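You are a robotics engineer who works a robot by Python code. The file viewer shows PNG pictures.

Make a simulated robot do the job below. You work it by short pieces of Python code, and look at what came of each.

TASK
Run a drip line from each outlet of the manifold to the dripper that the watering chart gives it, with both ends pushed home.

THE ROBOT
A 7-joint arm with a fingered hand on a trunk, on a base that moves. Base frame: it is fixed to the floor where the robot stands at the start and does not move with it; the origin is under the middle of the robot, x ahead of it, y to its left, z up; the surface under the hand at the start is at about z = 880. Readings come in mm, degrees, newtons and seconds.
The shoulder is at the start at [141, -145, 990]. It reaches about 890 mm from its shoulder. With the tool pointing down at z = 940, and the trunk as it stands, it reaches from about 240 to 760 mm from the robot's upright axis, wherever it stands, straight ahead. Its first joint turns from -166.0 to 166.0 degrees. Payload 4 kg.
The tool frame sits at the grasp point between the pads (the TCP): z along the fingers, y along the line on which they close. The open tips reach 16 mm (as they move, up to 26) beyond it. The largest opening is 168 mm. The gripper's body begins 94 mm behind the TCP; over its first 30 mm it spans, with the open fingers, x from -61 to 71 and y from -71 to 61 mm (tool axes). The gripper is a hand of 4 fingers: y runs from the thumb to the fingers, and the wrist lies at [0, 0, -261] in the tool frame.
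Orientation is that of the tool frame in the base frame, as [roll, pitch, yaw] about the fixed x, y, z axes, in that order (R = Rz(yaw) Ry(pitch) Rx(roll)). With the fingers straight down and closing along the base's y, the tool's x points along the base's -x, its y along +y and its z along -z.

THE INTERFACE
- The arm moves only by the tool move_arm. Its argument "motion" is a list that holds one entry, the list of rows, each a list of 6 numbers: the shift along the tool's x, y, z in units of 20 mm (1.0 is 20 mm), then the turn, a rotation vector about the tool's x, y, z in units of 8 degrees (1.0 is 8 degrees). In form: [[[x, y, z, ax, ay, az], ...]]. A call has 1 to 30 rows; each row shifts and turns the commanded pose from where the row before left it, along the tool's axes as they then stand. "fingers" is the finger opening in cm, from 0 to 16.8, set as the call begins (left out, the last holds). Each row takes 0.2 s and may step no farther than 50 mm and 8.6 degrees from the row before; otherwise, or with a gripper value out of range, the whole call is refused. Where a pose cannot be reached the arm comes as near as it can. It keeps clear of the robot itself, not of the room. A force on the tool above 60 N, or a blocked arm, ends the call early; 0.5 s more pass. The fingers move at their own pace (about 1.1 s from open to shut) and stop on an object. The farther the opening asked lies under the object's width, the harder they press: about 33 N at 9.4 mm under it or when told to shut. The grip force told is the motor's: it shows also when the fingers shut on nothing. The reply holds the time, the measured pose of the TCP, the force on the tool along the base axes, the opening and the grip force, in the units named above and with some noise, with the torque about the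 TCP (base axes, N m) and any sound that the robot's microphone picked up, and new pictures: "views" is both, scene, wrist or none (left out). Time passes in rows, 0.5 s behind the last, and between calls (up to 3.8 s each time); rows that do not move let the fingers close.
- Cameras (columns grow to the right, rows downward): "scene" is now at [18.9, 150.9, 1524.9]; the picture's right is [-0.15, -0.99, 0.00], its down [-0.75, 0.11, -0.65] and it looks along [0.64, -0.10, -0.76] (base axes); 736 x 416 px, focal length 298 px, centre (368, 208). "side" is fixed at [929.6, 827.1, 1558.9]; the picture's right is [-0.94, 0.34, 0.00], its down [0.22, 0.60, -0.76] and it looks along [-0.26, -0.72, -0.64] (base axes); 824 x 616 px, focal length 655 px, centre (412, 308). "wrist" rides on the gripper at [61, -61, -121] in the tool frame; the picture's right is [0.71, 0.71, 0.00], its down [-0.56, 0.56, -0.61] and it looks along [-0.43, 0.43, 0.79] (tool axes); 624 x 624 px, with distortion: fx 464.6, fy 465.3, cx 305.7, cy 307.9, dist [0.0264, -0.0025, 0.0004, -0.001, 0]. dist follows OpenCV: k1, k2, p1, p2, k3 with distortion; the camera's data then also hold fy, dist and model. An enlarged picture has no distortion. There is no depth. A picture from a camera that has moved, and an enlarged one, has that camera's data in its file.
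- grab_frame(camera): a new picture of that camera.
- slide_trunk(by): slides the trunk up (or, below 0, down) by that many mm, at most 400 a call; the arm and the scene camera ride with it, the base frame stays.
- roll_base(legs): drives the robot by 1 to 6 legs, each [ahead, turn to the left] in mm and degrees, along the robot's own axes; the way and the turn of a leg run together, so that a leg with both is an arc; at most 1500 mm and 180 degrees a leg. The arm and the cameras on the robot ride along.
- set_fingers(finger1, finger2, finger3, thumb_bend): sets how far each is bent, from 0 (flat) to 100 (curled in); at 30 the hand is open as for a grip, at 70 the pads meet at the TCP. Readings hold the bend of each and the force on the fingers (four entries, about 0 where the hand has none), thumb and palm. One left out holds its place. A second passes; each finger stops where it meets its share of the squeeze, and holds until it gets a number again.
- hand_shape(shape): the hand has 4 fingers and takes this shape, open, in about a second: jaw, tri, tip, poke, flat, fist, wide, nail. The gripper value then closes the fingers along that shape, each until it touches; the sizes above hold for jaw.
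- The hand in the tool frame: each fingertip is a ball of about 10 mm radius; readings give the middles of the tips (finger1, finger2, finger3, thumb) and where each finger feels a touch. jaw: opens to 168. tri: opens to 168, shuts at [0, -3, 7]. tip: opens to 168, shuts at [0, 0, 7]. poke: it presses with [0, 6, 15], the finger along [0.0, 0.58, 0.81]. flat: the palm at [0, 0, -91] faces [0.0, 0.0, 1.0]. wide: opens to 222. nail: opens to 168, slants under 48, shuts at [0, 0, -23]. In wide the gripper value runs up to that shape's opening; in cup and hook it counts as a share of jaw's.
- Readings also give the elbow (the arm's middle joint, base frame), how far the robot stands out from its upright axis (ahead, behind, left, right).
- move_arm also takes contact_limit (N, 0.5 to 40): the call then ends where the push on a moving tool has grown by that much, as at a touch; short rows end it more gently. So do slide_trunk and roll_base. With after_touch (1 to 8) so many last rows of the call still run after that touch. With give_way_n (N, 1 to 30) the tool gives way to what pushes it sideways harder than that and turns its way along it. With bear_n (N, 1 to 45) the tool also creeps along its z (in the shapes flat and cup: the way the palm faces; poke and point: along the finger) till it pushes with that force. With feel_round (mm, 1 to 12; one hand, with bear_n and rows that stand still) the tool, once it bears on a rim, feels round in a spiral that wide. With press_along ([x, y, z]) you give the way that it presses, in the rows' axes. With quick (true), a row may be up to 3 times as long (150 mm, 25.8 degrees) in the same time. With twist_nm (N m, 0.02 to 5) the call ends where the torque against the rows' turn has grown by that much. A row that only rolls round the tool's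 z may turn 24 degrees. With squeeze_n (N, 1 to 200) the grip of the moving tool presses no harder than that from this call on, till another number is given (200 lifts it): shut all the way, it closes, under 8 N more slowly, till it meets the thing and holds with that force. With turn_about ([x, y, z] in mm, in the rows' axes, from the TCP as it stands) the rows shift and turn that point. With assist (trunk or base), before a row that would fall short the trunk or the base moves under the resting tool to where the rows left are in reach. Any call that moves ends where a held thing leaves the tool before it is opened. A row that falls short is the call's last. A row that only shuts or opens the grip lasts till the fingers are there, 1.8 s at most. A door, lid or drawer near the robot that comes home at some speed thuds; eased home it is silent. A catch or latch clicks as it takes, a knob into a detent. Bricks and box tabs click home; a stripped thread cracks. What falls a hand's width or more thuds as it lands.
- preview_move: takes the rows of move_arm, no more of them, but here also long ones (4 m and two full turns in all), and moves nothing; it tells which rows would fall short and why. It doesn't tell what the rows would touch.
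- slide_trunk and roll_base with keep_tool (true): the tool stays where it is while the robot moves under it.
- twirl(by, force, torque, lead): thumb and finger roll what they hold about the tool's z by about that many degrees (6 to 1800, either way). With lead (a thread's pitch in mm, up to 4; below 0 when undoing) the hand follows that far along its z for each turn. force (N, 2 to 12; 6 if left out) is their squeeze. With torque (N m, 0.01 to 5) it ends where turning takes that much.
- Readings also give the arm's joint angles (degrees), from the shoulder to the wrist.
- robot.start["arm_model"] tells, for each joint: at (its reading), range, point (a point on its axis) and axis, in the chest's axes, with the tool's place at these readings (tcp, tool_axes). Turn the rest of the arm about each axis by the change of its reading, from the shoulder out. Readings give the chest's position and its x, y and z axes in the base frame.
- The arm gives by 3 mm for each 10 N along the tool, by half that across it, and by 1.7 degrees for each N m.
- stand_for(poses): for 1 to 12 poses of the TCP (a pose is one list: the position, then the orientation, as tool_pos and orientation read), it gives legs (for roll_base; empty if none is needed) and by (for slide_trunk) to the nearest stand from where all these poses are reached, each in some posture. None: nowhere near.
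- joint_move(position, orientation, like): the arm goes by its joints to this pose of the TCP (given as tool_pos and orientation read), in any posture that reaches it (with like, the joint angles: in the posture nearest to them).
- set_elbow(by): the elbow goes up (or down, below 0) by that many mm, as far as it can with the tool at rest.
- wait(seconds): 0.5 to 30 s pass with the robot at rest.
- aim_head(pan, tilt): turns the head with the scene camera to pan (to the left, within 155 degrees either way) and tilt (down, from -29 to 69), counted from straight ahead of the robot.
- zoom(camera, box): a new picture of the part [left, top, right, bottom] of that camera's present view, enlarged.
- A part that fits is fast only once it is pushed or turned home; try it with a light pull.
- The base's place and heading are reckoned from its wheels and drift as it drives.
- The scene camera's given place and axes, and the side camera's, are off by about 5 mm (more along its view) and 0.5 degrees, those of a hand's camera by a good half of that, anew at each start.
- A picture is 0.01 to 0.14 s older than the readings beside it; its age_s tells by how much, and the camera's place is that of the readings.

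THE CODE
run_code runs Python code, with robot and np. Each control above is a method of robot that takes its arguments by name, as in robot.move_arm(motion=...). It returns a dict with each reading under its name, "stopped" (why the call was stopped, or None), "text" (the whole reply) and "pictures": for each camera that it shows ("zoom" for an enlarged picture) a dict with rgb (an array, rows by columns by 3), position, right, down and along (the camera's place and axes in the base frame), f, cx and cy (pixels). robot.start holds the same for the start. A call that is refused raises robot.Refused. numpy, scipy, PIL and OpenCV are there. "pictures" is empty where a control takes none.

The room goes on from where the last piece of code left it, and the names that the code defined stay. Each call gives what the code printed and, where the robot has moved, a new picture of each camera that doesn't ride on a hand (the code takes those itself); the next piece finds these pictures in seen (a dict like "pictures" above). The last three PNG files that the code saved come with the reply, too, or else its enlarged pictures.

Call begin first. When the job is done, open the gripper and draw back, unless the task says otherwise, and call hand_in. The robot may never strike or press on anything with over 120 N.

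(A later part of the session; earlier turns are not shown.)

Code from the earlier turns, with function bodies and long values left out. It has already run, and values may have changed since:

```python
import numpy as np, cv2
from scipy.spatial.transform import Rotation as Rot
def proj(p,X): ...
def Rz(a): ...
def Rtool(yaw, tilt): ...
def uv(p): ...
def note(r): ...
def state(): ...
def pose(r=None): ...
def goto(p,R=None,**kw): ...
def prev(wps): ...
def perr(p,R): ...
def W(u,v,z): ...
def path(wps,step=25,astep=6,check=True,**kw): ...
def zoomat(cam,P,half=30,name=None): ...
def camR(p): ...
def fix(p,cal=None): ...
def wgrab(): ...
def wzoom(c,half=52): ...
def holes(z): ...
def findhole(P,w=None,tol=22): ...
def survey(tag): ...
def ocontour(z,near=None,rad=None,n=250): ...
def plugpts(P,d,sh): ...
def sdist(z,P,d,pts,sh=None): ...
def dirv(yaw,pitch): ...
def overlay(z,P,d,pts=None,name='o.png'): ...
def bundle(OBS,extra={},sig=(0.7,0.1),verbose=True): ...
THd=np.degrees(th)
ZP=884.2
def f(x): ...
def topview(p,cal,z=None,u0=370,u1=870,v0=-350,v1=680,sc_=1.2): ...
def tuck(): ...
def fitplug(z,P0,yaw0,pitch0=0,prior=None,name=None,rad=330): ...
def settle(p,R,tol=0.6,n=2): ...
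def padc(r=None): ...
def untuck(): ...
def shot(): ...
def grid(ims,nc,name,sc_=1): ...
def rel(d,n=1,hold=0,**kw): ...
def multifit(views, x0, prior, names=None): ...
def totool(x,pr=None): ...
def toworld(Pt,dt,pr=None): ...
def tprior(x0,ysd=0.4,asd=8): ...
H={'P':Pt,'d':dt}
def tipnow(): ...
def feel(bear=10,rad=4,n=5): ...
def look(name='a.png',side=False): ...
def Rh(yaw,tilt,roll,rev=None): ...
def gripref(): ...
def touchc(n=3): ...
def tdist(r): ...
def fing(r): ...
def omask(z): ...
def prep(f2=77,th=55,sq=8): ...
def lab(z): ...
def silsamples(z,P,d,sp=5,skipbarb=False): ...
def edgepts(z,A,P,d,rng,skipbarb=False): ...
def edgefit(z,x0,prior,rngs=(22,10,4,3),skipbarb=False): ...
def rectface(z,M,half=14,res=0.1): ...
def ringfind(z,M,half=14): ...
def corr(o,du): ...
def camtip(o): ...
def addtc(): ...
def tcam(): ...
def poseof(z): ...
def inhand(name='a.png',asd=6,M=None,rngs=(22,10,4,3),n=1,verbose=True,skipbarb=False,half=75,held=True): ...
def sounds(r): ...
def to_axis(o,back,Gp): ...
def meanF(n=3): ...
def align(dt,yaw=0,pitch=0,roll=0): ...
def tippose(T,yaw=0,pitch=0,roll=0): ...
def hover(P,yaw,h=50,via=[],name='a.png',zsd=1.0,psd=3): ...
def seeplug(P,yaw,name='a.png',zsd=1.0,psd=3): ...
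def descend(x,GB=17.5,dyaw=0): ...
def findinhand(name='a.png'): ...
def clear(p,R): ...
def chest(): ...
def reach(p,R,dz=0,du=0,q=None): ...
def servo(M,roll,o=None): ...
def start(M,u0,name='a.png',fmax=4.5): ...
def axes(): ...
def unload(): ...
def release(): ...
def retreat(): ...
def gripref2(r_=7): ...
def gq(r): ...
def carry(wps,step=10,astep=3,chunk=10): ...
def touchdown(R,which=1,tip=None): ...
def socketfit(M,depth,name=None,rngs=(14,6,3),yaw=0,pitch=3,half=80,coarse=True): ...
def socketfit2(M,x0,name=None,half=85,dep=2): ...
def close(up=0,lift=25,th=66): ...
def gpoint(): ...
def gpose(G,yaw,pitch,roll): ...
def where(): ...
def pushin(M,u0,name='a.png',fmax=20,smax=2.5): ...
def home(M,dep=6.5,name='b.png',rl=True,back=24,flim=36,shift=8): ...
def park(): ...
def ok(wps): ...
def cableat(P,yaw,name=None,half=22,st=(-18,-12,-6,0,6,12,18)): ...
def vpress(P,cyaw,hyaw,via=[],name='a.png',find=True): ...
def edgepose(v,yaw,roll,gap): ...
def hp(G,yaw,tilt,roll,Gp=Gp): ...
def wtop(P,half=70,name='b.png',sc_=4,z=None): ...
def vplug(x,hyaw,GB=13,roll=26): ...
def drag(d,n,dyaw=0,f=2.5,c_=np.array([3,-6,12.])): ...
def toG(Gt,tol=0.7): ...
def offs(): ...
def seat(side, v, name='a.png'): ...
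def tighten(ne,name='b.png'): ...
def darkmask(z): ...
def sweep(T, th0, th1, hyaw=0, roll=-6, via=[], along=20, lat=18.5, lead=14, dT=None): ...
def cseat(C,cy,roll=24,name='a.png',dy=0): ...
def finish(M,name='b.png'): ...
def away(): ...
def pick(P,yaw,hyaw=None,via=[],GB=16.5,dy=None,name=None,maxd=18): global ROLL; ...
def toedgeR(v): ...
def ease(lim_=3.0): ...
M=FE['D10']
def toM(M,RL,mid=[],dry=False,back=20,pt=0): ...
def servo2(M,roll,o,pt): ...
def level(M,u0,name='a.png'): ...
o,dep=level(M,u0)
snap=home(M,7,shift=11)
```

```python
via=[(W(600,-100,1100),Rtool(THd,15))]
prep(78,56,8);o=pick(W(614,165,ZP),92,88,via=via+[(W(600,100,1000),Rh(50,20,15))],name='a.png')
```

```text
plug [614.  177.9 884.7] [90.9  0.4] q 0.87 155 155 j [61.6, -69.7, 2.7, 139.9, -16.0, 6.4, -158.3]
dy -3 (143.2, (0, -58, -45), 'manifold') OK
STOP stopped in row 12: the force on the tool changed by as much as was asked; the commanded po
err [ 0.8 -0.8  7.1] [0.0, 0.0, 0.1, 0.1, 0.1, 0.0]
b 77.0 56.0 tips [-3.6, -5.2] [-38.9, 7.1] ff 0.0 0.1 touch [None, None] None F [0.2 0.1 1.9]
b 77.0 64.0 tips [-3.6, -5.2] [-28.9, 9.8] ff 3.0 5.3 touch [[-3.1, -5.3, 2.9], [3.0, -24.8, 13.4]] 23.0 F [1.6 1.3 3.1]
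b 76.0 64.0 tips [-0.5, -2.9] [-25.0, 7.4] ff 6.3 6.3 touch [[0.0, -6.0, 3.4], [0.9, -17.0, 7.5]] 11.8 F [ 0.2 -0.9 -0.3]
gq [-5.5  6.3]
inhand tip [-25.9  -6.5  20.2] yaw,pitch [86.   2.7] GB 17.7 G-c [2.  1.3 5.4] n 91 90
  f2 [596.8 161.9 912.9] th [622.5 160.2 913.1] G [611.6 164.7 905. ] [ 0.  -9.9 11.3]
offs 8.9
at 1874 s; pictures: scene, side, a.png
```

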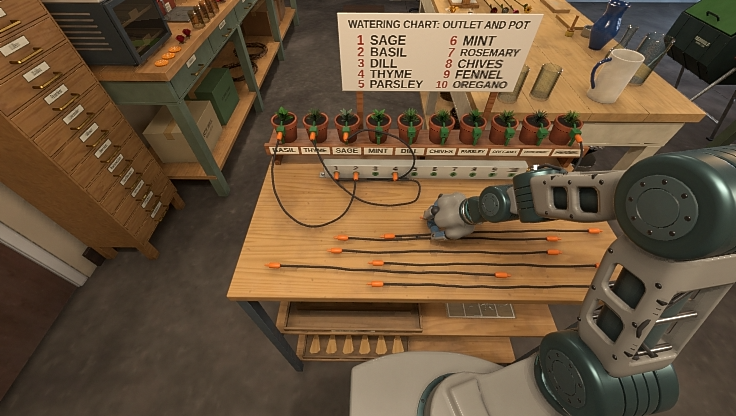

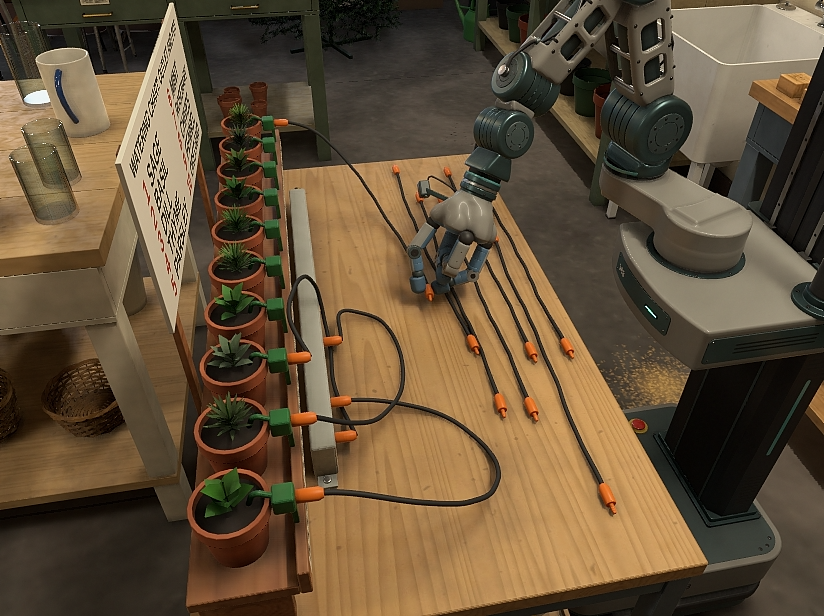

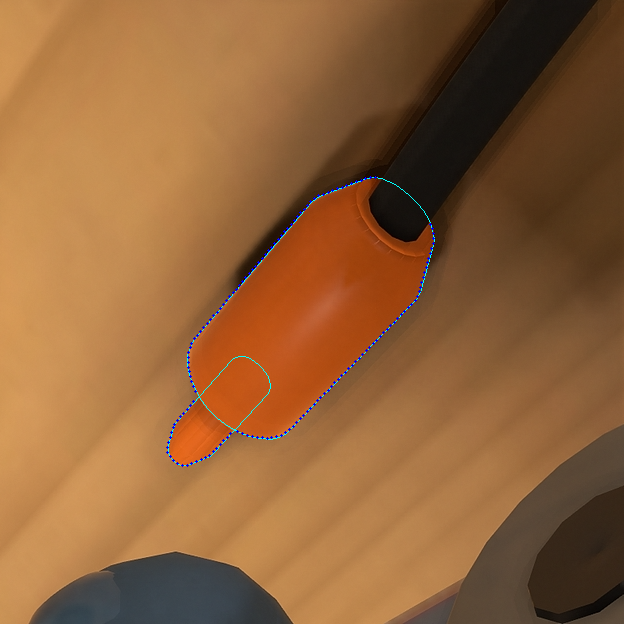

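```python
def toedgeL(v,pre=[]):
    wps=pre+[gpose(W(735,v-10,947),88,0,35),gpose(W(783,v,952),90,0,45)]
    c=[clear(*w_) for w_ in wps];t=ok(wps);print(c,t)
    if min(a[0] for a in c)<3 or t!='OK': raise RuntimeError('tight')
    carry(wps,chunk=20)
v=100;toedgeL(v,[gpose(W(650,125,935),86,0,10)]);ne=seat(1,v)
```

```text
[(76.8, (40, 0, -39), 'table'), (61.9, (0, 46, -38), 'table'), (34.3, (40, 0, -39), 'manifold')] OK
  c [771.4 126.5 950.7] ff 5.6 5.4 12.0 [-5.4  6.7] F [-0.5 -0.3 -0.1]
  c [781.4 129.4 952.4] ff 5.7 5.3 12.5 [-5.   6.8] F [-0.2  0.4  0. ]
inhand tip [-26.8  -7.8  18.7] yaw,pitch [90.5  6.4] GB 18.0 G-c [1.3 1.8 4.8] n 97 96
STOP stopped in row 7: the force on the tool changed by as much as was asked; the commanded pos
b 76.0 64.0 tips [-1.0, -2.5] [-23.4, 7.9] ff 5.2 4.8 touch [[2.9, -3.8, 6.0], [0.6, -16.2, 9.1]] 13.0 F [-0.6  1.   0.9]
  f2 [767.3  95.1 947. ] th [790.4  95.1 955.9] G [783.3  98.5 943.5] [ 0.  -9.3 12. ]
inhand tip [-26.6  -8.7  20.8] yaw,pitch [87.8  1.7] GB 19.4 G-c [1.8 0.4 5. ] n 93 92
    [  0.  -10.9  11.6] 10.0 92 [87.8  1.7] ff 3.4 3.6 [-1.2 -0.3  5.9]
    [ -0.  -11.8  10.1] 8.3 96 [87.6  1.2] ff 2.6 4.2 [-0.3  0.   4.3]
    [  0.  -12.7   9.3] 7.0 98 [87.4  1. ] ff 2.0 4.5 [0.8 0.3 5.9]
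    [  0.  -13.4   8.4] 5.9 105 [87.4  0.8] ff 2.3 5.0 [ 1.2 -0.1  4.5]
    [  0.  -14.7   5.9] 3.0 110 [87.3  0.8] ff 1.9 4.7 [ 2.2 -1.6  5.3]
STOP stopped in row 3: the held thing left the tool; the commanded pose is now the measured one
    [  0.  -15.5   0.6] -2.7 45 [81.8  5.3] ff 1.0 2.4 [-0.3 -0.2  1.2]
at 1895 s; pictures: scene, side, a.png
```

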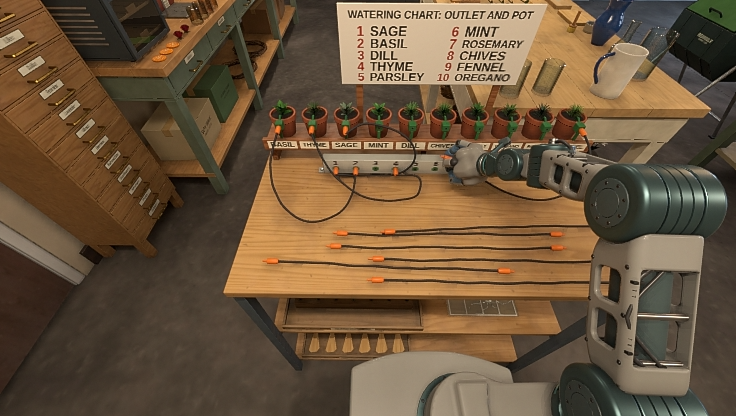

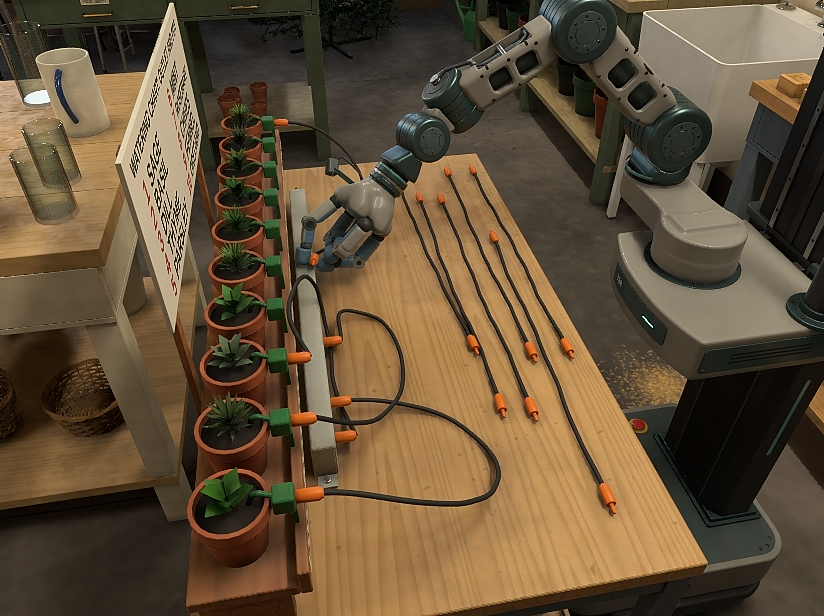

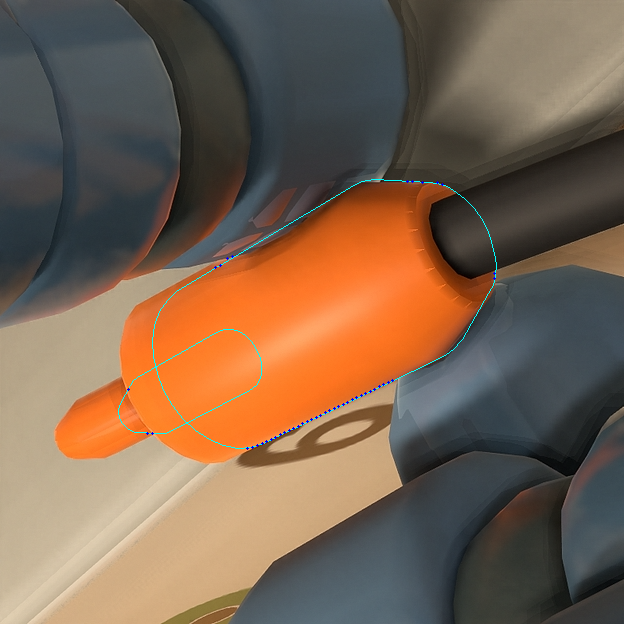

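```python
def refind(name='a.png',ps=(10,6)):
    w=fix(wgrab());pr=poseof(w);x0=toworld(H['P'],H['d'],pr);z=wzoom(proj(w,x0[:3]-8*dirv(*x0[3:])),90)
    x,q_,n_=fitplug(z,x0[:3],x0[3],x0[4],prior=lambda x:[(x[3]-x0[3])/ps[0],(x[4]-x0[4])/ps[0]]+list((x[:3]-x0[:3])/ps[1]),rad=300)
    H['P'],H['d']=totool(x,poseof(fix(z)));o=inhand(name,rngs=(14,6,3),held=False,half=90);where();print('GB',gpoint()[1],'offs',offs(),o['nq'],o['x'][3:],'face',uv(o['x'][:3]));return o
r=state();fing(r);o=refind()
```

```text
b 76.0 63.0 tips [-1.0, -3.0] [-27.5, 9.0] ff 1.1 2.3 touch [[0.7, -8.7, -2.6], [1.2, -22.1, 8.8]] 17.6 F [ 0.4 -0.1  1.4]
inhand tip [-30.2 -20.9   5.5] yaw,pitch [84.3 18.4] GB 19.5 G-c [-0.4 -0.2 -2.5] n 110 107
  f2 [772.1  96.8 936.5] th [798.9  98.2 947.9] G [784.5  96.6 945. ] [  0.  -15.6   0.2]
GB 19.07117528033053 offs -3.1 107 [84.3 18.4] face [785.6 113.4 949.2]
at 1896 s; pictures: scene, side, a.png
```

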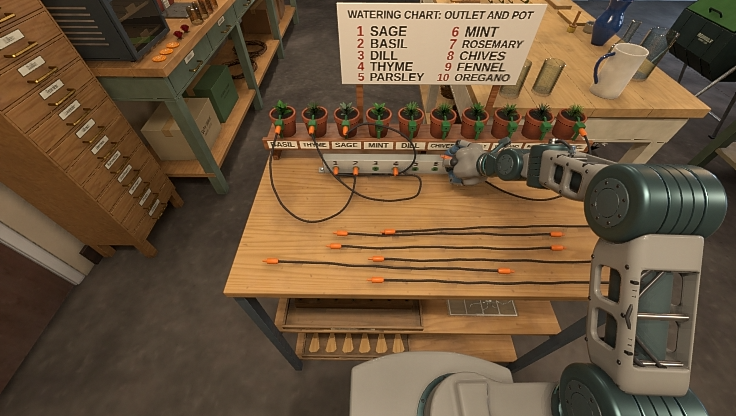

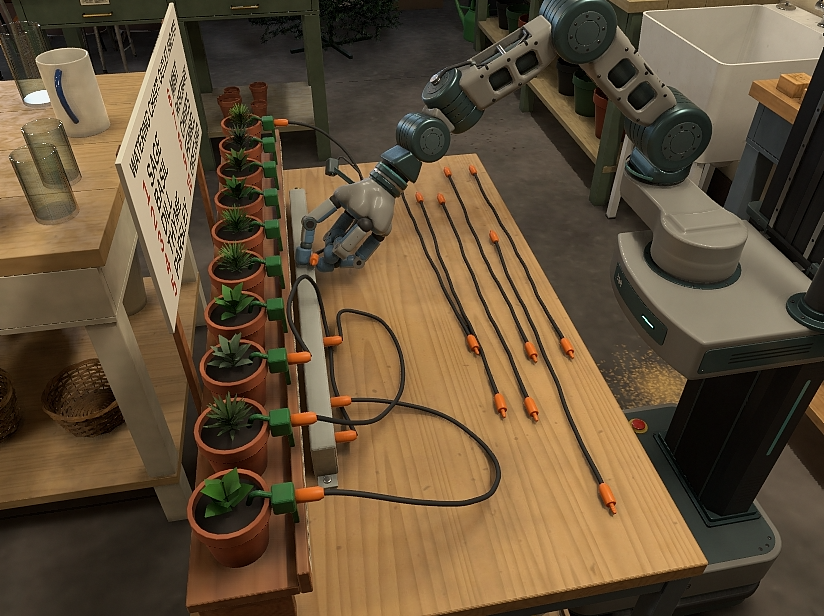

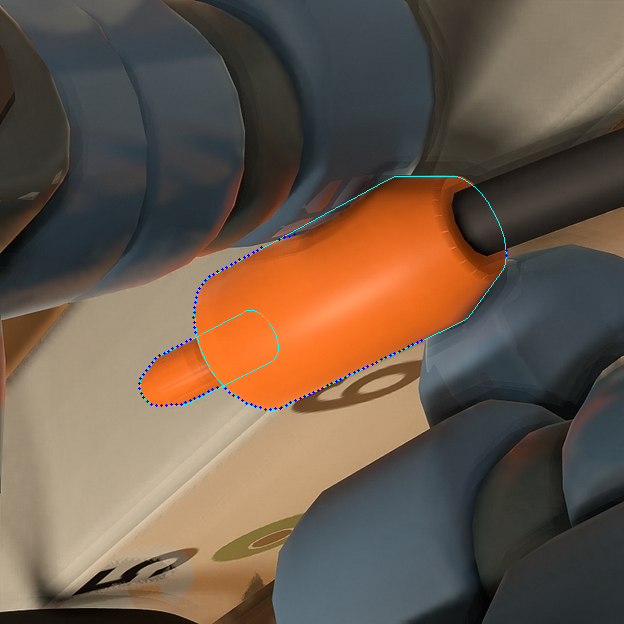

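```python
rel(W(0.8,0,1.2),1,hold=1);r=note(robot.set_fingers(thumb_bend=61));fing(r);o=refind()
```

```text
b 75.0 62.0 tips [0.1, -2.1] [-30.0, 8.3] ff 0.2 0.1 touch [None, None] None F [-0.4  0.  -0.7]
  f2 [773.6  98.  936.4] th [803.4  96.3 952.8] G [789.7 101.9 931.1] [ 0.  -7.6 13.5]
GB 27.15647376730968 offs 13.1 33 [67.2 42.3] face [797.5 119.9 949.5]
at 1899 s; pictures: scene, side, a.png
```

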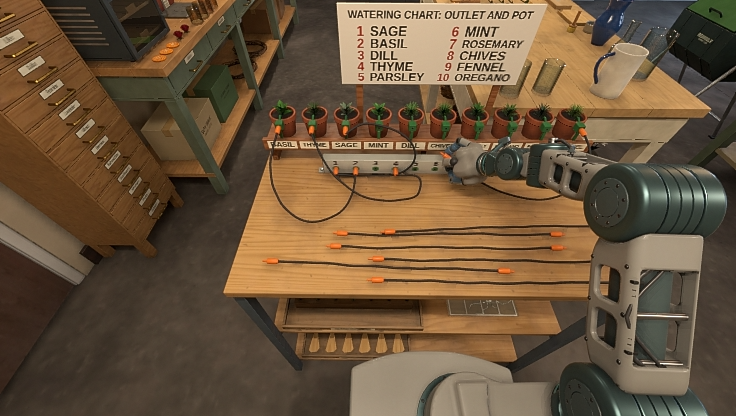

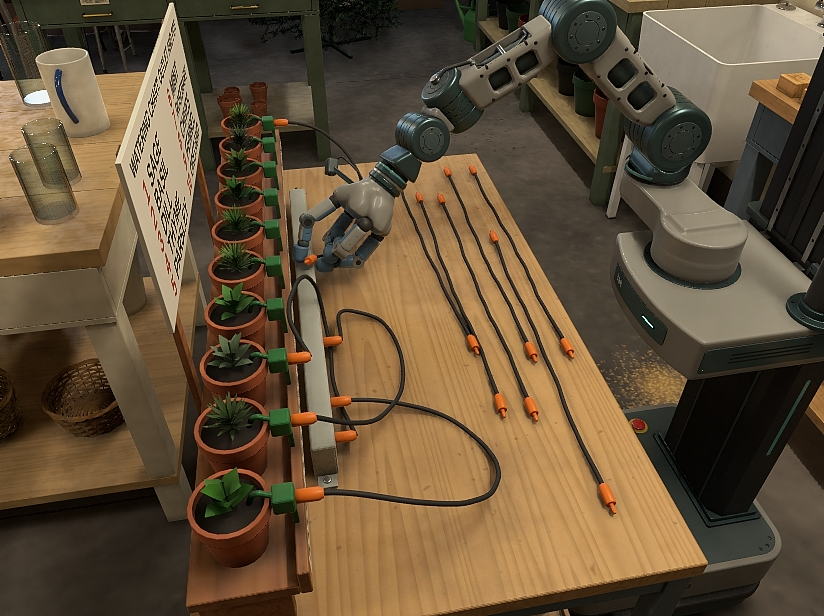

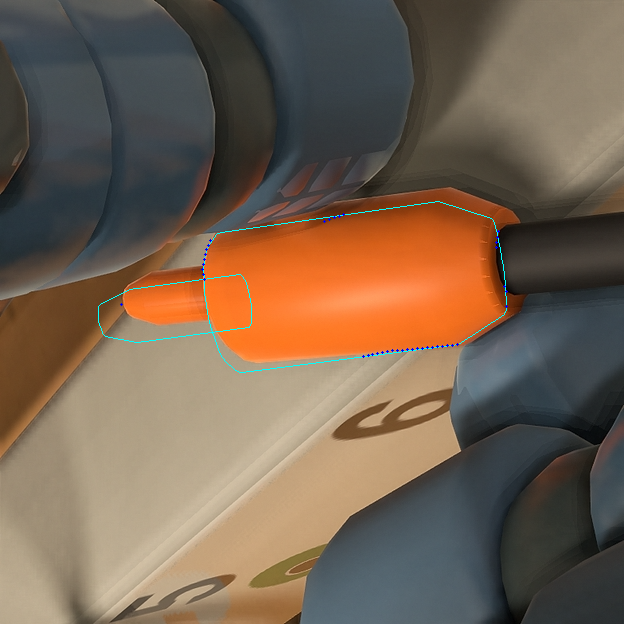

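```python
def multifit(P,starts,name='a.png',half=95,psd=8):
    w=fix(wgrab());z=wzoom(proj(w,P),half);zf=fix(z);best=None
    for yw,pt in starts:
        f0=P+12*dirv(yw,pt)
        prior=lambda x:[(x[3]-yw)/30,(x[4]-pt)/30]+list((x[:3]-f0)/psd)
        try:
            x,q_,n_=fitplug(z,f0,yw,pt,prior=prior,rad=330);x,sdv,pts,nq=edgefit(zf,x,prior,(20,10,4,3))
        except Exception as e: continue
        print(uv(x[:3]),x[3:],nq)
        if best is None or nq>best[0]: best=(nq,x,pts)
    nq,x,pts=best;overlay(zf,x[:3],dirv(*x[3:]),pts,name);H['P'],H['d']=totool(x,poseof(zf));state();where();print('GB',gpoint()[1],'offs',offs());return x
x=multifit(W(788,105,947),[(60,15),(60,30),(70,25),(50,20)])
```

```text
[795.4 112.5 952.3] [65.  24.6] 110
[795.4 112.5 952.3] [65.  24.6] 110
[795.4 112.5 952.3] [65.  24.6] 110
[795.4 112.5 952.3] [65.  24.6] 110
  f2 [773.6  98.  936.4] th [803.4  96.2 952.8] G [788.1  97.2 944.3] [  0.  -16.2   2.5]
GB 19.048610446239206 offs 0.1
at 1899 s; pictures: scene, side, a.png
```

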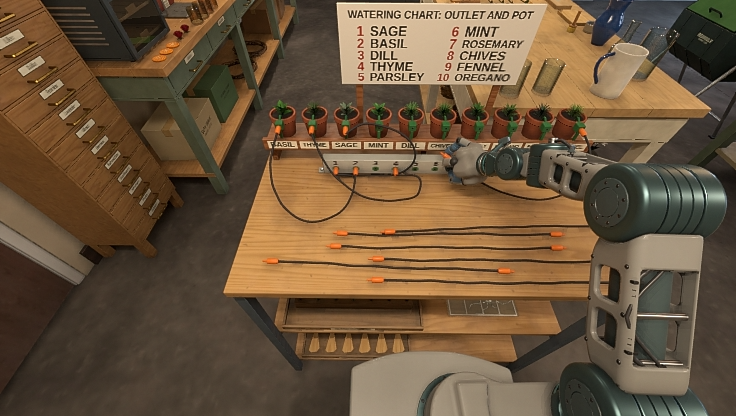

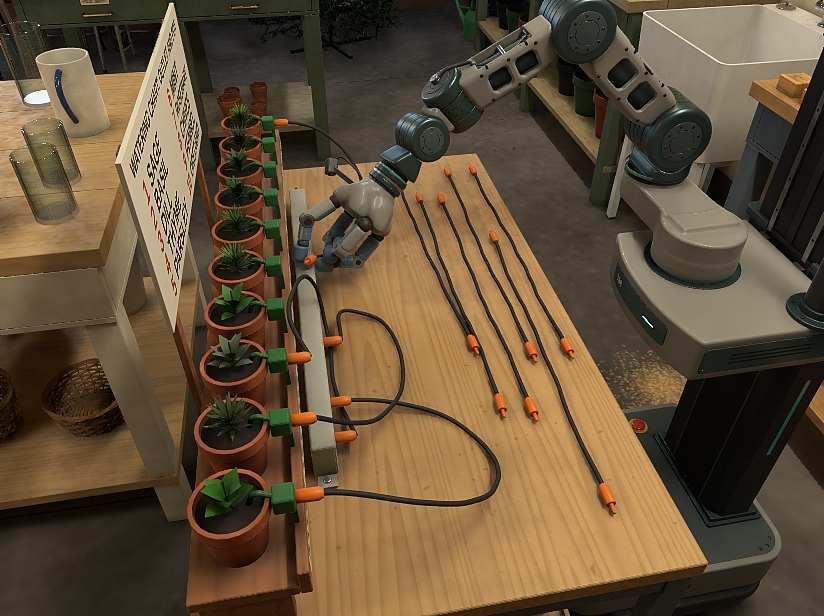

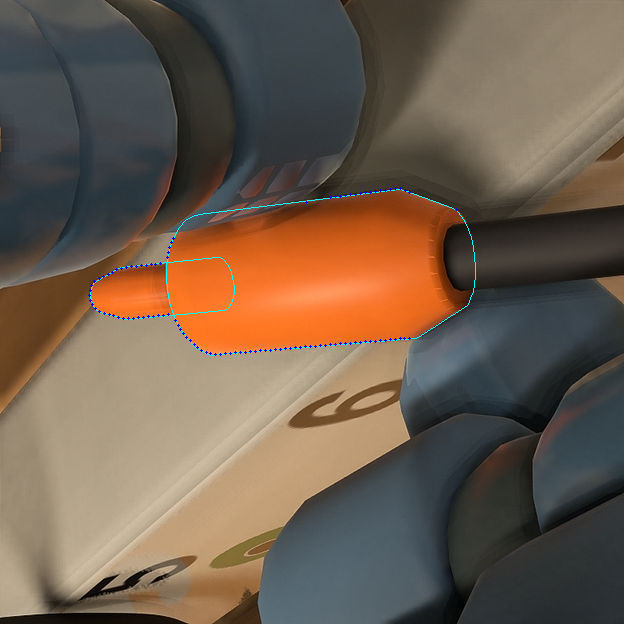

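```python
def turnG(ax,deg,d=np.zeros(3),G=None,n=4):
    p,R=pose();G=p+R@gpoint()[0] if G is None else G;Q=Rot.from_rotvec(np.radians(deg)*ax/np.linalg.norm(ax)).as_matrix()
    w_=(G+d+Q@(p-G),Q@R);print(clear(*w_),ok([w_]));return path([w_],step=5,astep=abs(deg)/n+0.1,contact_limit=5)
r=turnG(W(0.88,0,0.47),11,W(-0.3,1.2,1.4));fing(state())
x=multifit(W(790,102,947),[(65,25),(75,15)])
```

```text
(14.4, (40, 0, -39), 'manifold') OK
b 76.0 60.0 tips [-0.5, -2.4] [-33.1, 7.5] ff 0.1 0.0 touch [None, None] None F [-0.  -0.4 -0.4]
[789.  106.  964.4] [80.2 48.9] 25
[788.8 106.  964.8] [83.2 56.9] 27
  f2 [772.   99.  937.6] th [802.   97.2 953.6] G [786.7  95.3 950.6] [ -0.  -20.4  -1.8]
GB 17.91741543989813 offs -5.3
at 1902 s; pictures: scene, side, a.png
```

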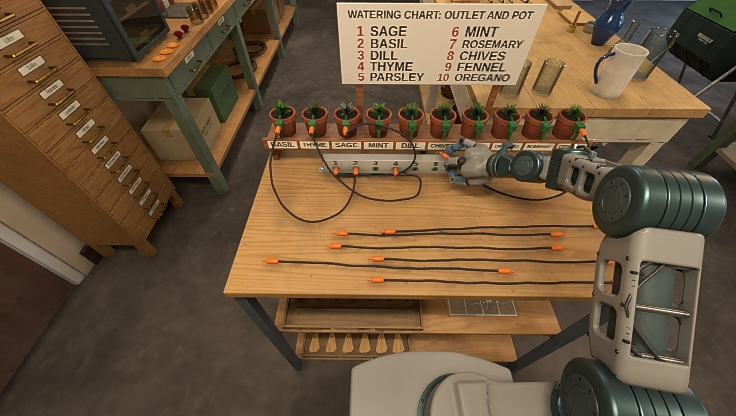

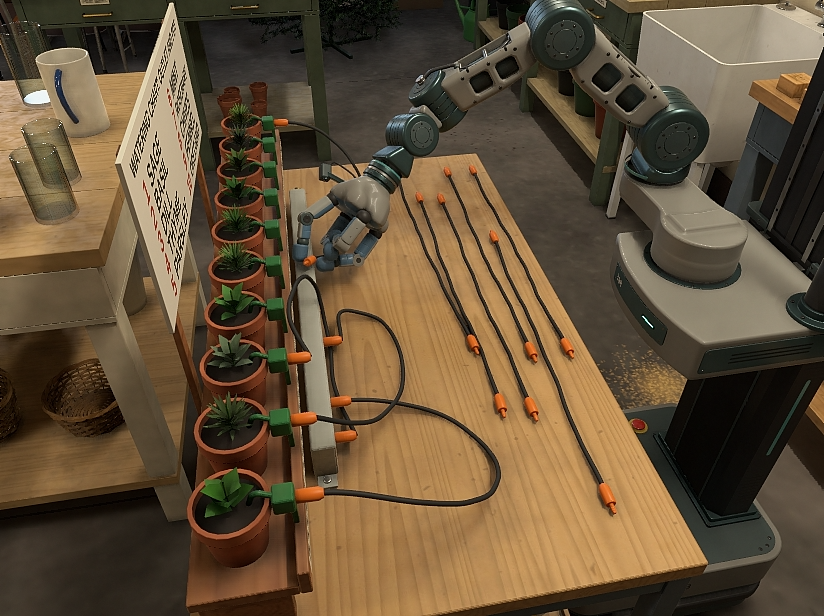

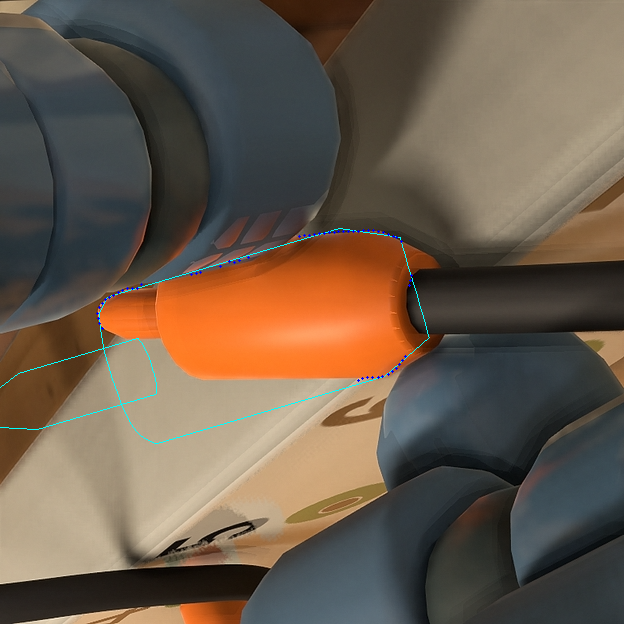

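```python
def efit(x0,name='a.png',half=90,rngs=(26,14,6,3)):
    w=fix(wgrab());z=fix(wzoom(proj(w,x0[:3]-8*dirv(*x0[3:])),half))
    prior=lambda x:[(x[3]-x0[3])/10,(x[4]-x0[4])/10]+list((x[:3]-x0[:3])/4)
    x,sdv,pts,nq=edgefit(z,x0,prior,rngs);overlay(z,x[:3],dirv(*x[3:]),pts,name);H['P'],H['d']=totool(x,poseof(z));state();where();print(uv(x[:3]),x[3:],nq,'GB',gpoint()[1],'offs',offs());return x
x=efit(np.r_[W(795.4,112.5,952.3),63,24.6])
```

```text
f2 [772.   99.1 937.5] th [802.   97.3 953.5] G [788.4  99.8 943.3] [  0.  -16.    5.5]
[797. 117. 951.] [65.1 24.6] 114 GB 19.834566340768276 offs 3.1
at 1902 s; pictures: scene, side, a.png
```

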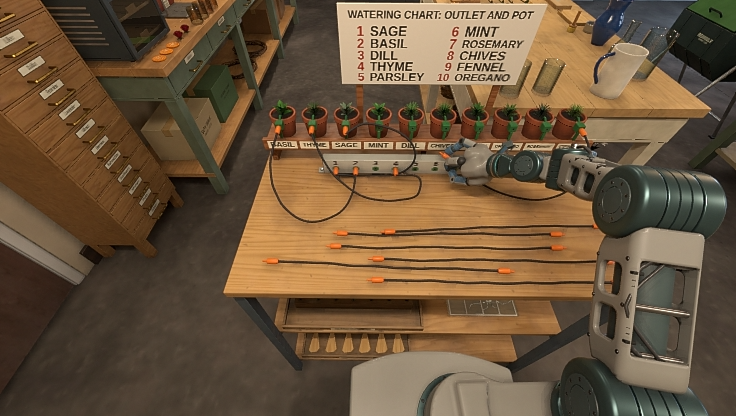

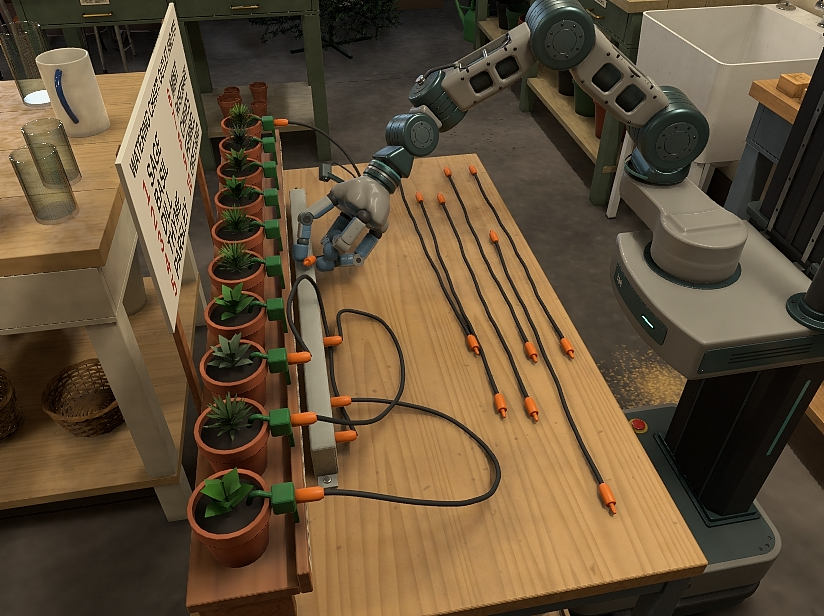

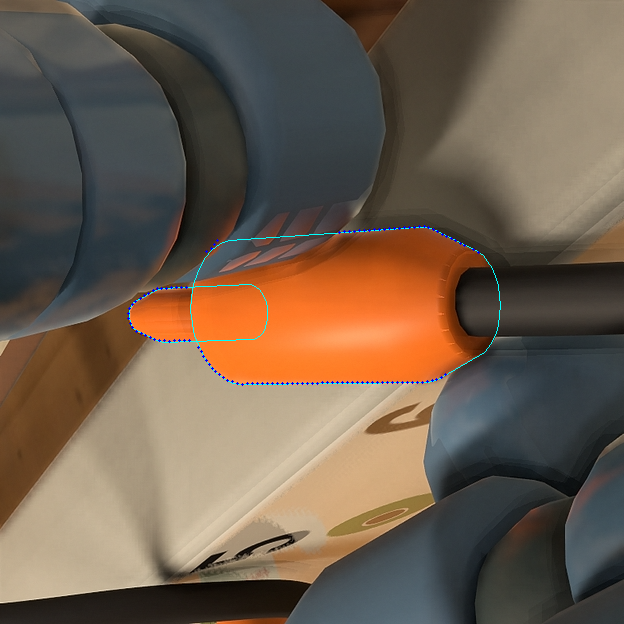

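```python
rel(W(0,1.2,-0.5),1,hold=1);rel([0,0,0],1,squeeze_n=200);r=note(robot.set_fingers(finger2=77));fing(r);rel([0,0,0],1,squeeze_n=4)
r=note(robot.set_fingers(thumb_bend=65));fing(r);r=state();fing(r)
x=efit(np.r_[W(789,117,947),82,12],rngs=(36,20,10,4,3))
```

```text
b 77.0 61.0 tips [-3.6, -4.9] [-32.1, 7.7] ff 1.5 1.2 touch [[-1.0, -9.0, -4.4], [-2.5, -24.6, 4.1]] 17.8 F [0.1 0.4 0.5]
STOP stopped in row 1: the held thing left the tool; the commanded pose is now the measured one
b 77.0 62.0 tips [-3.4, -3.7] [-27.5, 8.0] ff 2.1 2.4 touch [[-0.1, -10.0, -0.9], [-2.6, -21.8, 5.7]] 13.7 F [ 0.1 -0.2  0.6]
b 76.0 63.0 tips [-2.9, -2.7] [-27.5, 8.0] ff 2.6 2.8 touch [[0.4, -10.0, -0.5], [-2.3, -21.0, 5.8]] 13.0 F [-0.2  0.1  2.3]
  f2 [773.4  99.6 938.1] th [798.  100.3 948.6] G [786.6 100.8 940.9] [  0.  -14.1   5. ]
[792.3 121.7 950.5] [76.7 20.8] 83 GB 23.599214303220208 offs 2.6
at 1908 s; pictures: scene, side, a.png
```

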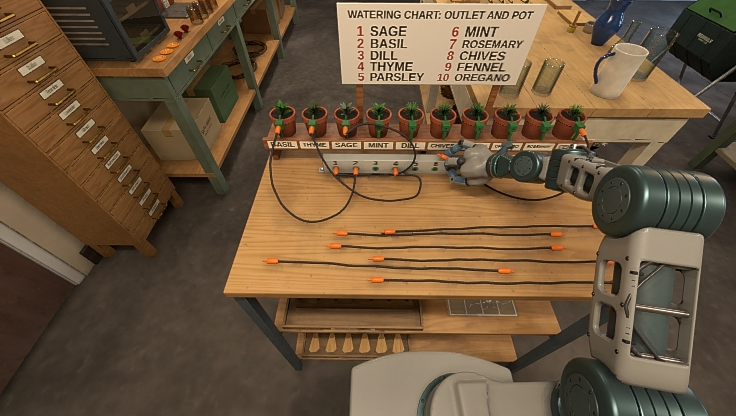

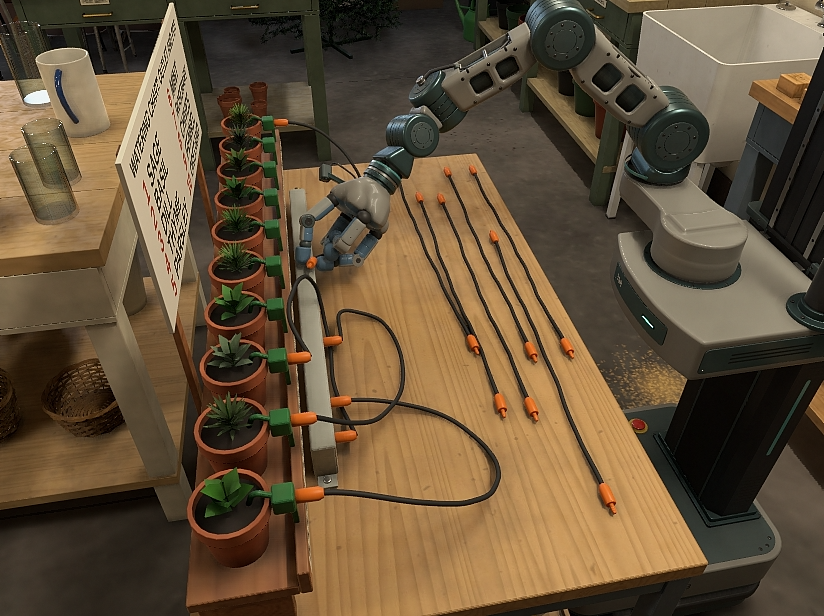

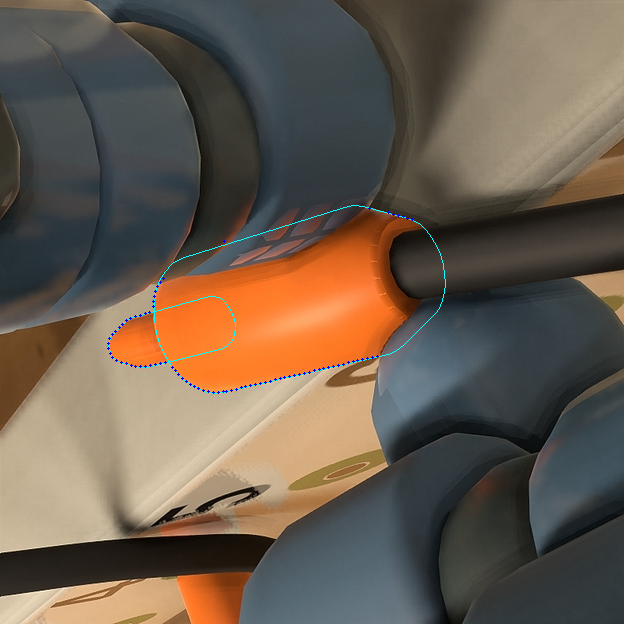

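```python
r=note(robot.set_fingers(thumb_bend=59));fing(r);rel(W(-0.8,0,0),1);rel(W(1.6,7.5,1.6),3,hold=1);fing(state())
x=efit(np.r_[W(796,120,951),66,24],rngs=(36,20,10,4,3))
```

```text
b 77.0 59.0 tips [-2.8, -4.2] [-34.6, 7.9] ff 0.0 0.1 touch [None, None] None F [-0.1 -0.   0.3]
b 77.0 58.0 tips [-3.6, -4.1] [-33.6, 6.9] ff 0.4 0.1 touch [[2.7, -4.8, 0.3], None] None F [-0.3 -0.1  0.2]
  f2 [774.1 105.8 940.9] th [802.9 105.5 954.9] G [790.7 108.2 943.9] [  0.  -17.1   6.4]
[801.5 127.3 949.1] [62.3 17.8] 97 GB 22.315018727752854 offs 5.2
at 1912 s; pictures: scene, side, a.png
```

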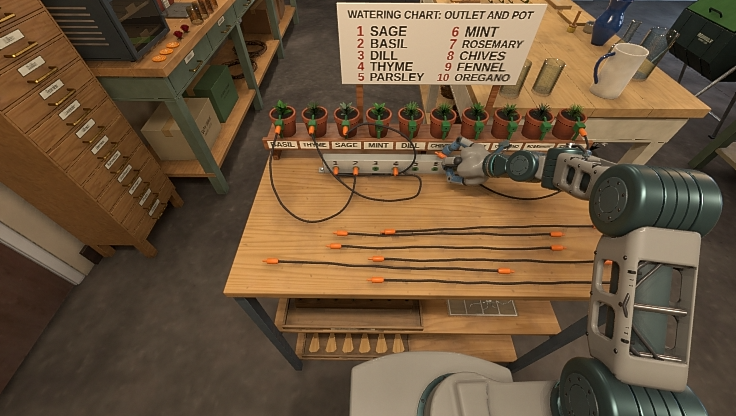

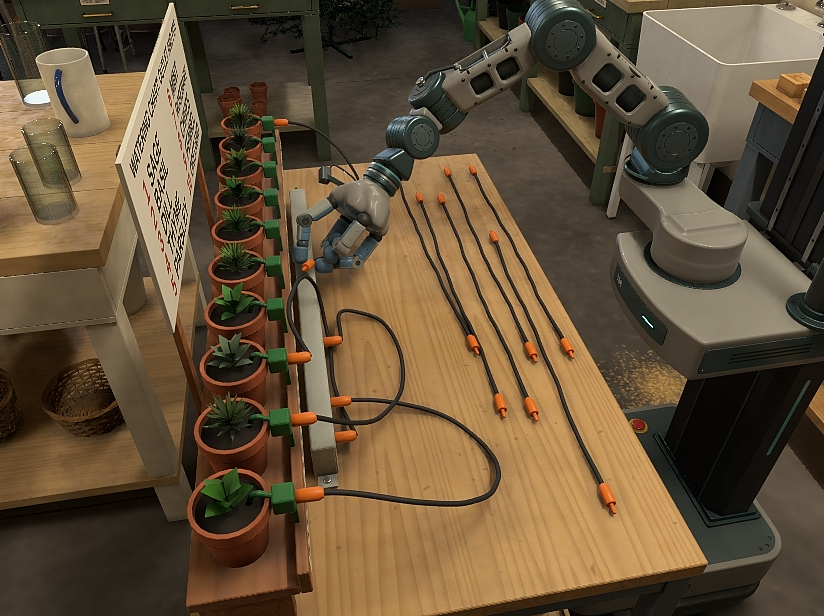

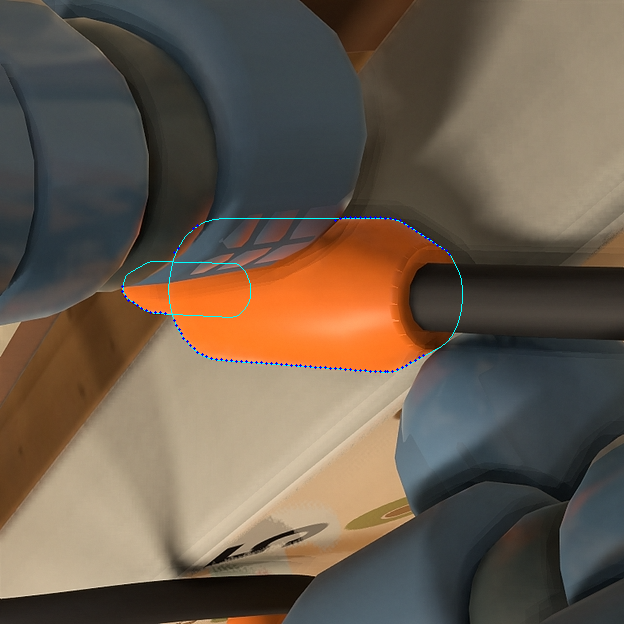

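```python
r=note(robot.set_fingers(thumb_bend=52));fing(r);rel(W(-1.2,9,-1.2),3,hold=1);fing(state())
x=efit(np.r_[W(801,129,949),60,18],rngs=(36,20,10,4,3))
```

```text
b 77.0 52.0 tips [-3.6, -4.1] [-46.1, 7.1] ff 0.6 0.0 touch [[4.2, -3.9, 0.8], None] None F [ 0.3 -0.4 -0.1]
b 77.0 52.0 tips [-3.6, -4.1] [-47.4, 6.6] ff 0.0 0.1 touch [None, None] None F [-0.3  0.4 -0.5]
  f2 [774.2 115.  939.5] th [812.7 111.5 962.7] G [794.1 116.1 946.4] [  0.  -22.2   5.8]
[799.5 126.3 951.1] [58.6 24.1] 146 GB 12.147833414288053 offs 5.2
at 1915 s; pictures: scene, side, a.png
```

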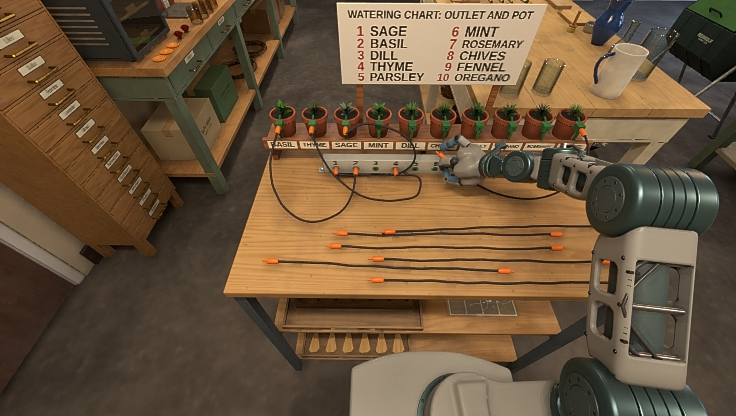

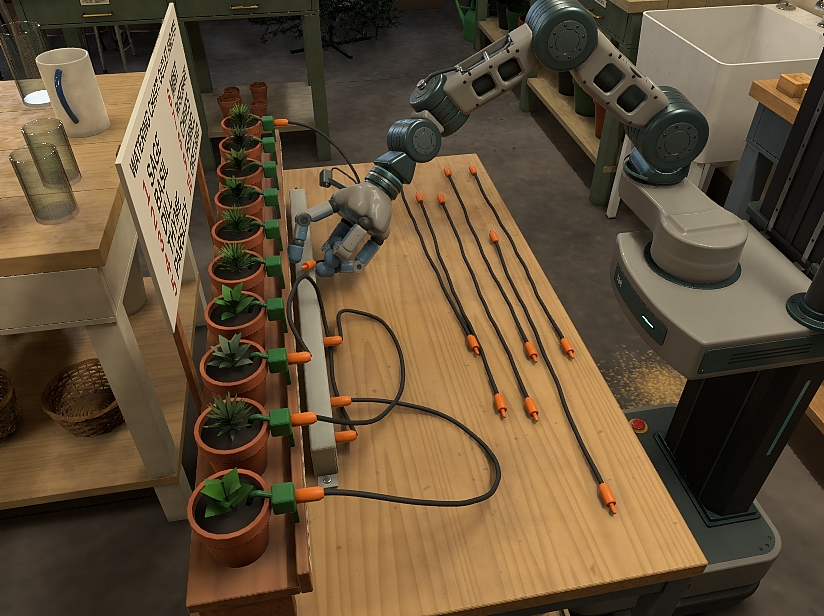

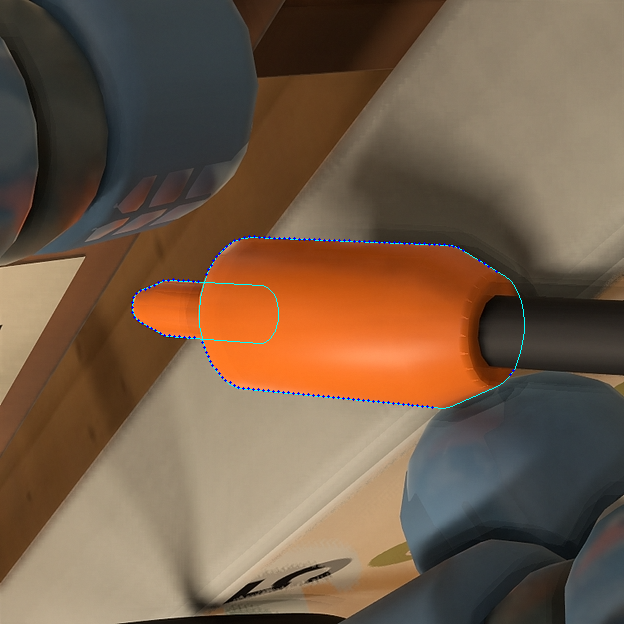

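```python
r=note(robot.set_fingers(thumb_bend=60));fing(r);r=note(robot.set_fingers(thumb_bend=65));fing(r);r=state();fing(r)
x=efit(np.r_[W(789,131,948),82,14],rngs=(36,20,10,4,3))
```

```text
b 77.0 58.0 tips [-3.6, -4.1] [-37.7, 8.3] ff 0.3 0.3 touch [[2.2, -9.1, -5.7], [-4.4, -29.8, 8.3]] 25.8 F [0.5 0.9 0.5]
b 77.0 60.0 tips [-3.6, -4.1] [-32.9, 7.9] ff 0.8 0.8 touch [[2.2, -8.7, -5.3], [-3.0, -25.1, 7.5]] 21.4 F [-0.5  0.2  0.6]
b 77.0 60.0 tips [-3.6, -4.1] [-32.9, 7.9] ff 0.6 0.8 touch [[1.6, -8.7, -5.3], [-3.1, -24.6, 7.1]] 20.7 F [0.  0.5 1.2]
  f2 [774.2 115.  939.7] th [803.  115.6 952.8] G [790.8 116.5 944.3] [  0.  -18.3   5.1]
[794.5 131.3 947.9] [73.7 14.9] 90 GB 15.242091913863568 offs 3.0
at 1918 s; pictures: scene, side, a.png
```

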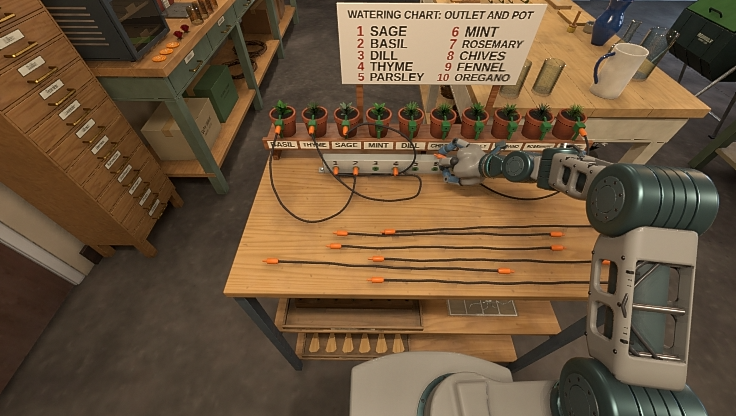

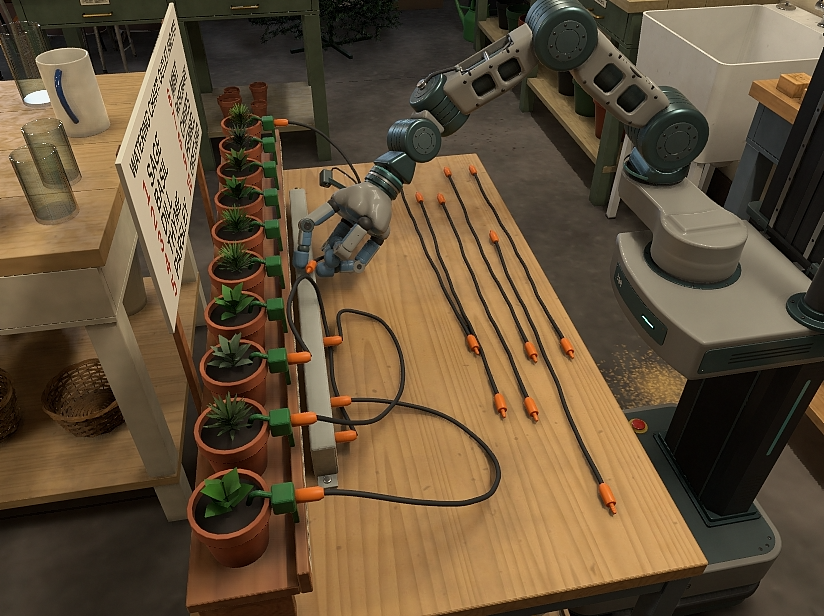

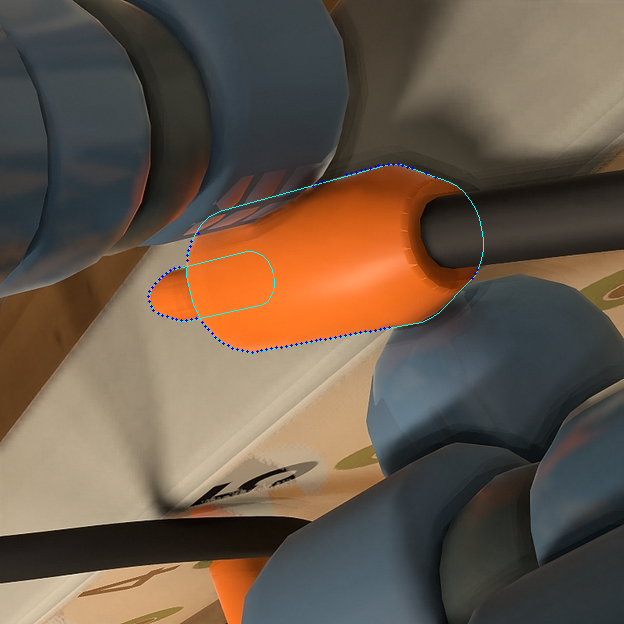

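```python
rel(W(0,-0.8,-0.6),1,squeeze_n=8);r=note(robot.set_fingers(thumb_bend=65));fing(r);r=state();fing(r)
x=efit(np.r_[W(790,131,946),84,10],name=None,rngs=(30,20,10,4,3))
if 0<offs()<4.5 and gpoint()[1]<20.5: o=tighten(ne)
```

```text
b 77.0 62.0 tips [-4.4, -4.4] [-30.9, 8.7] ff 1.6 1.6 touch [[1.9, -9.3, -1.2], [-1.8, -24.5, 6.3]] 17.3 F [-1.2 -0.5  1.2]
b 77.0 62.0 tips [-4.4, -4.4] [-30.9, 8.7] ff 1.7 1.7 touch [[2.1, -10.1, -2.0], [-2.2, -24.6, 6.9]] 17.5 F [-0.8 -0.   1.9]
  f2 [773.2 114.1 940.2] th [800.7 116.  950.9] G [788.9 116.2 944. ] [  0.  -17.8   4.9]
[792.4 130.8 946.5] [78.9 11.7] 80 GB 15.234162303738183 offs 2.4
b 78.0 62.0 tips [-5.0, -5.4] [-30.9, 8.7] ff 3.2 1.9 touch [[1.6, -7.4, -9.6], [-1.8, -24.6, 4.7]] 22.6 F [-0.1  0.3 -0.7]
b 77.0 65.0 tips [-4.5, -4.9] [-28.9, 11.3] ff 2.6 1.9 touch [[0.7, -8.4, -5.1], [-1.5, -23.2, 4.5]] 17.8 F [ 0.3 -0.1  1. ]
b 77.0 66.0 tips [-3.8, -3.2] [-27.2, 12.0] ff 4.7 5.1 touch [[0.8, -9.7, -1.6], [-1.6, -22.0, 6.3]] 14.8 F [ 0.5 -0.5  1.7]
b 77.0 67.0 tips [-2.2, -4.3] [-23.5, 11.3] ff 11.4 12.3 touch [[0.7, -7.7, -0.7], [0.5, -19.4, 6.3]] 13.6 F [ 0.3 -0.5  2.1]
b 76.0 67.0 tips [-2.2, -4.3] [-23.5, 11.3] ff 11.5 11.5 touch [[0.8, -7.8, -0.5], [-0.9, -19.6, 4.1]] 12.8 F [ 0.8 -1.   0.3]
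b 76.0 67.0 tips [-2.2, -4.3] [-23.5, 11.3] ff 11.5 11.4 touch [[1.2, -8.8, -1.5], [-0.9, -19.0, 5.2]] 12.4 F [-0.6 -0.3 -0.4]
inhand tip [-25.7 -10.4  16.4] yaw,pitch [90.8  7. ] GB 17.2 G-c [1.1 0.1 2.4] n 77 77
  f2 [767.4 113.6 951.8] th [792.8 117.9 957.6] G [781.4 116.8 954.4] [  0.  -13.4   5. ]
gq [-6.6  2.8] offs 0.9
at 1930 s; pictures: scene, side, b.png
```

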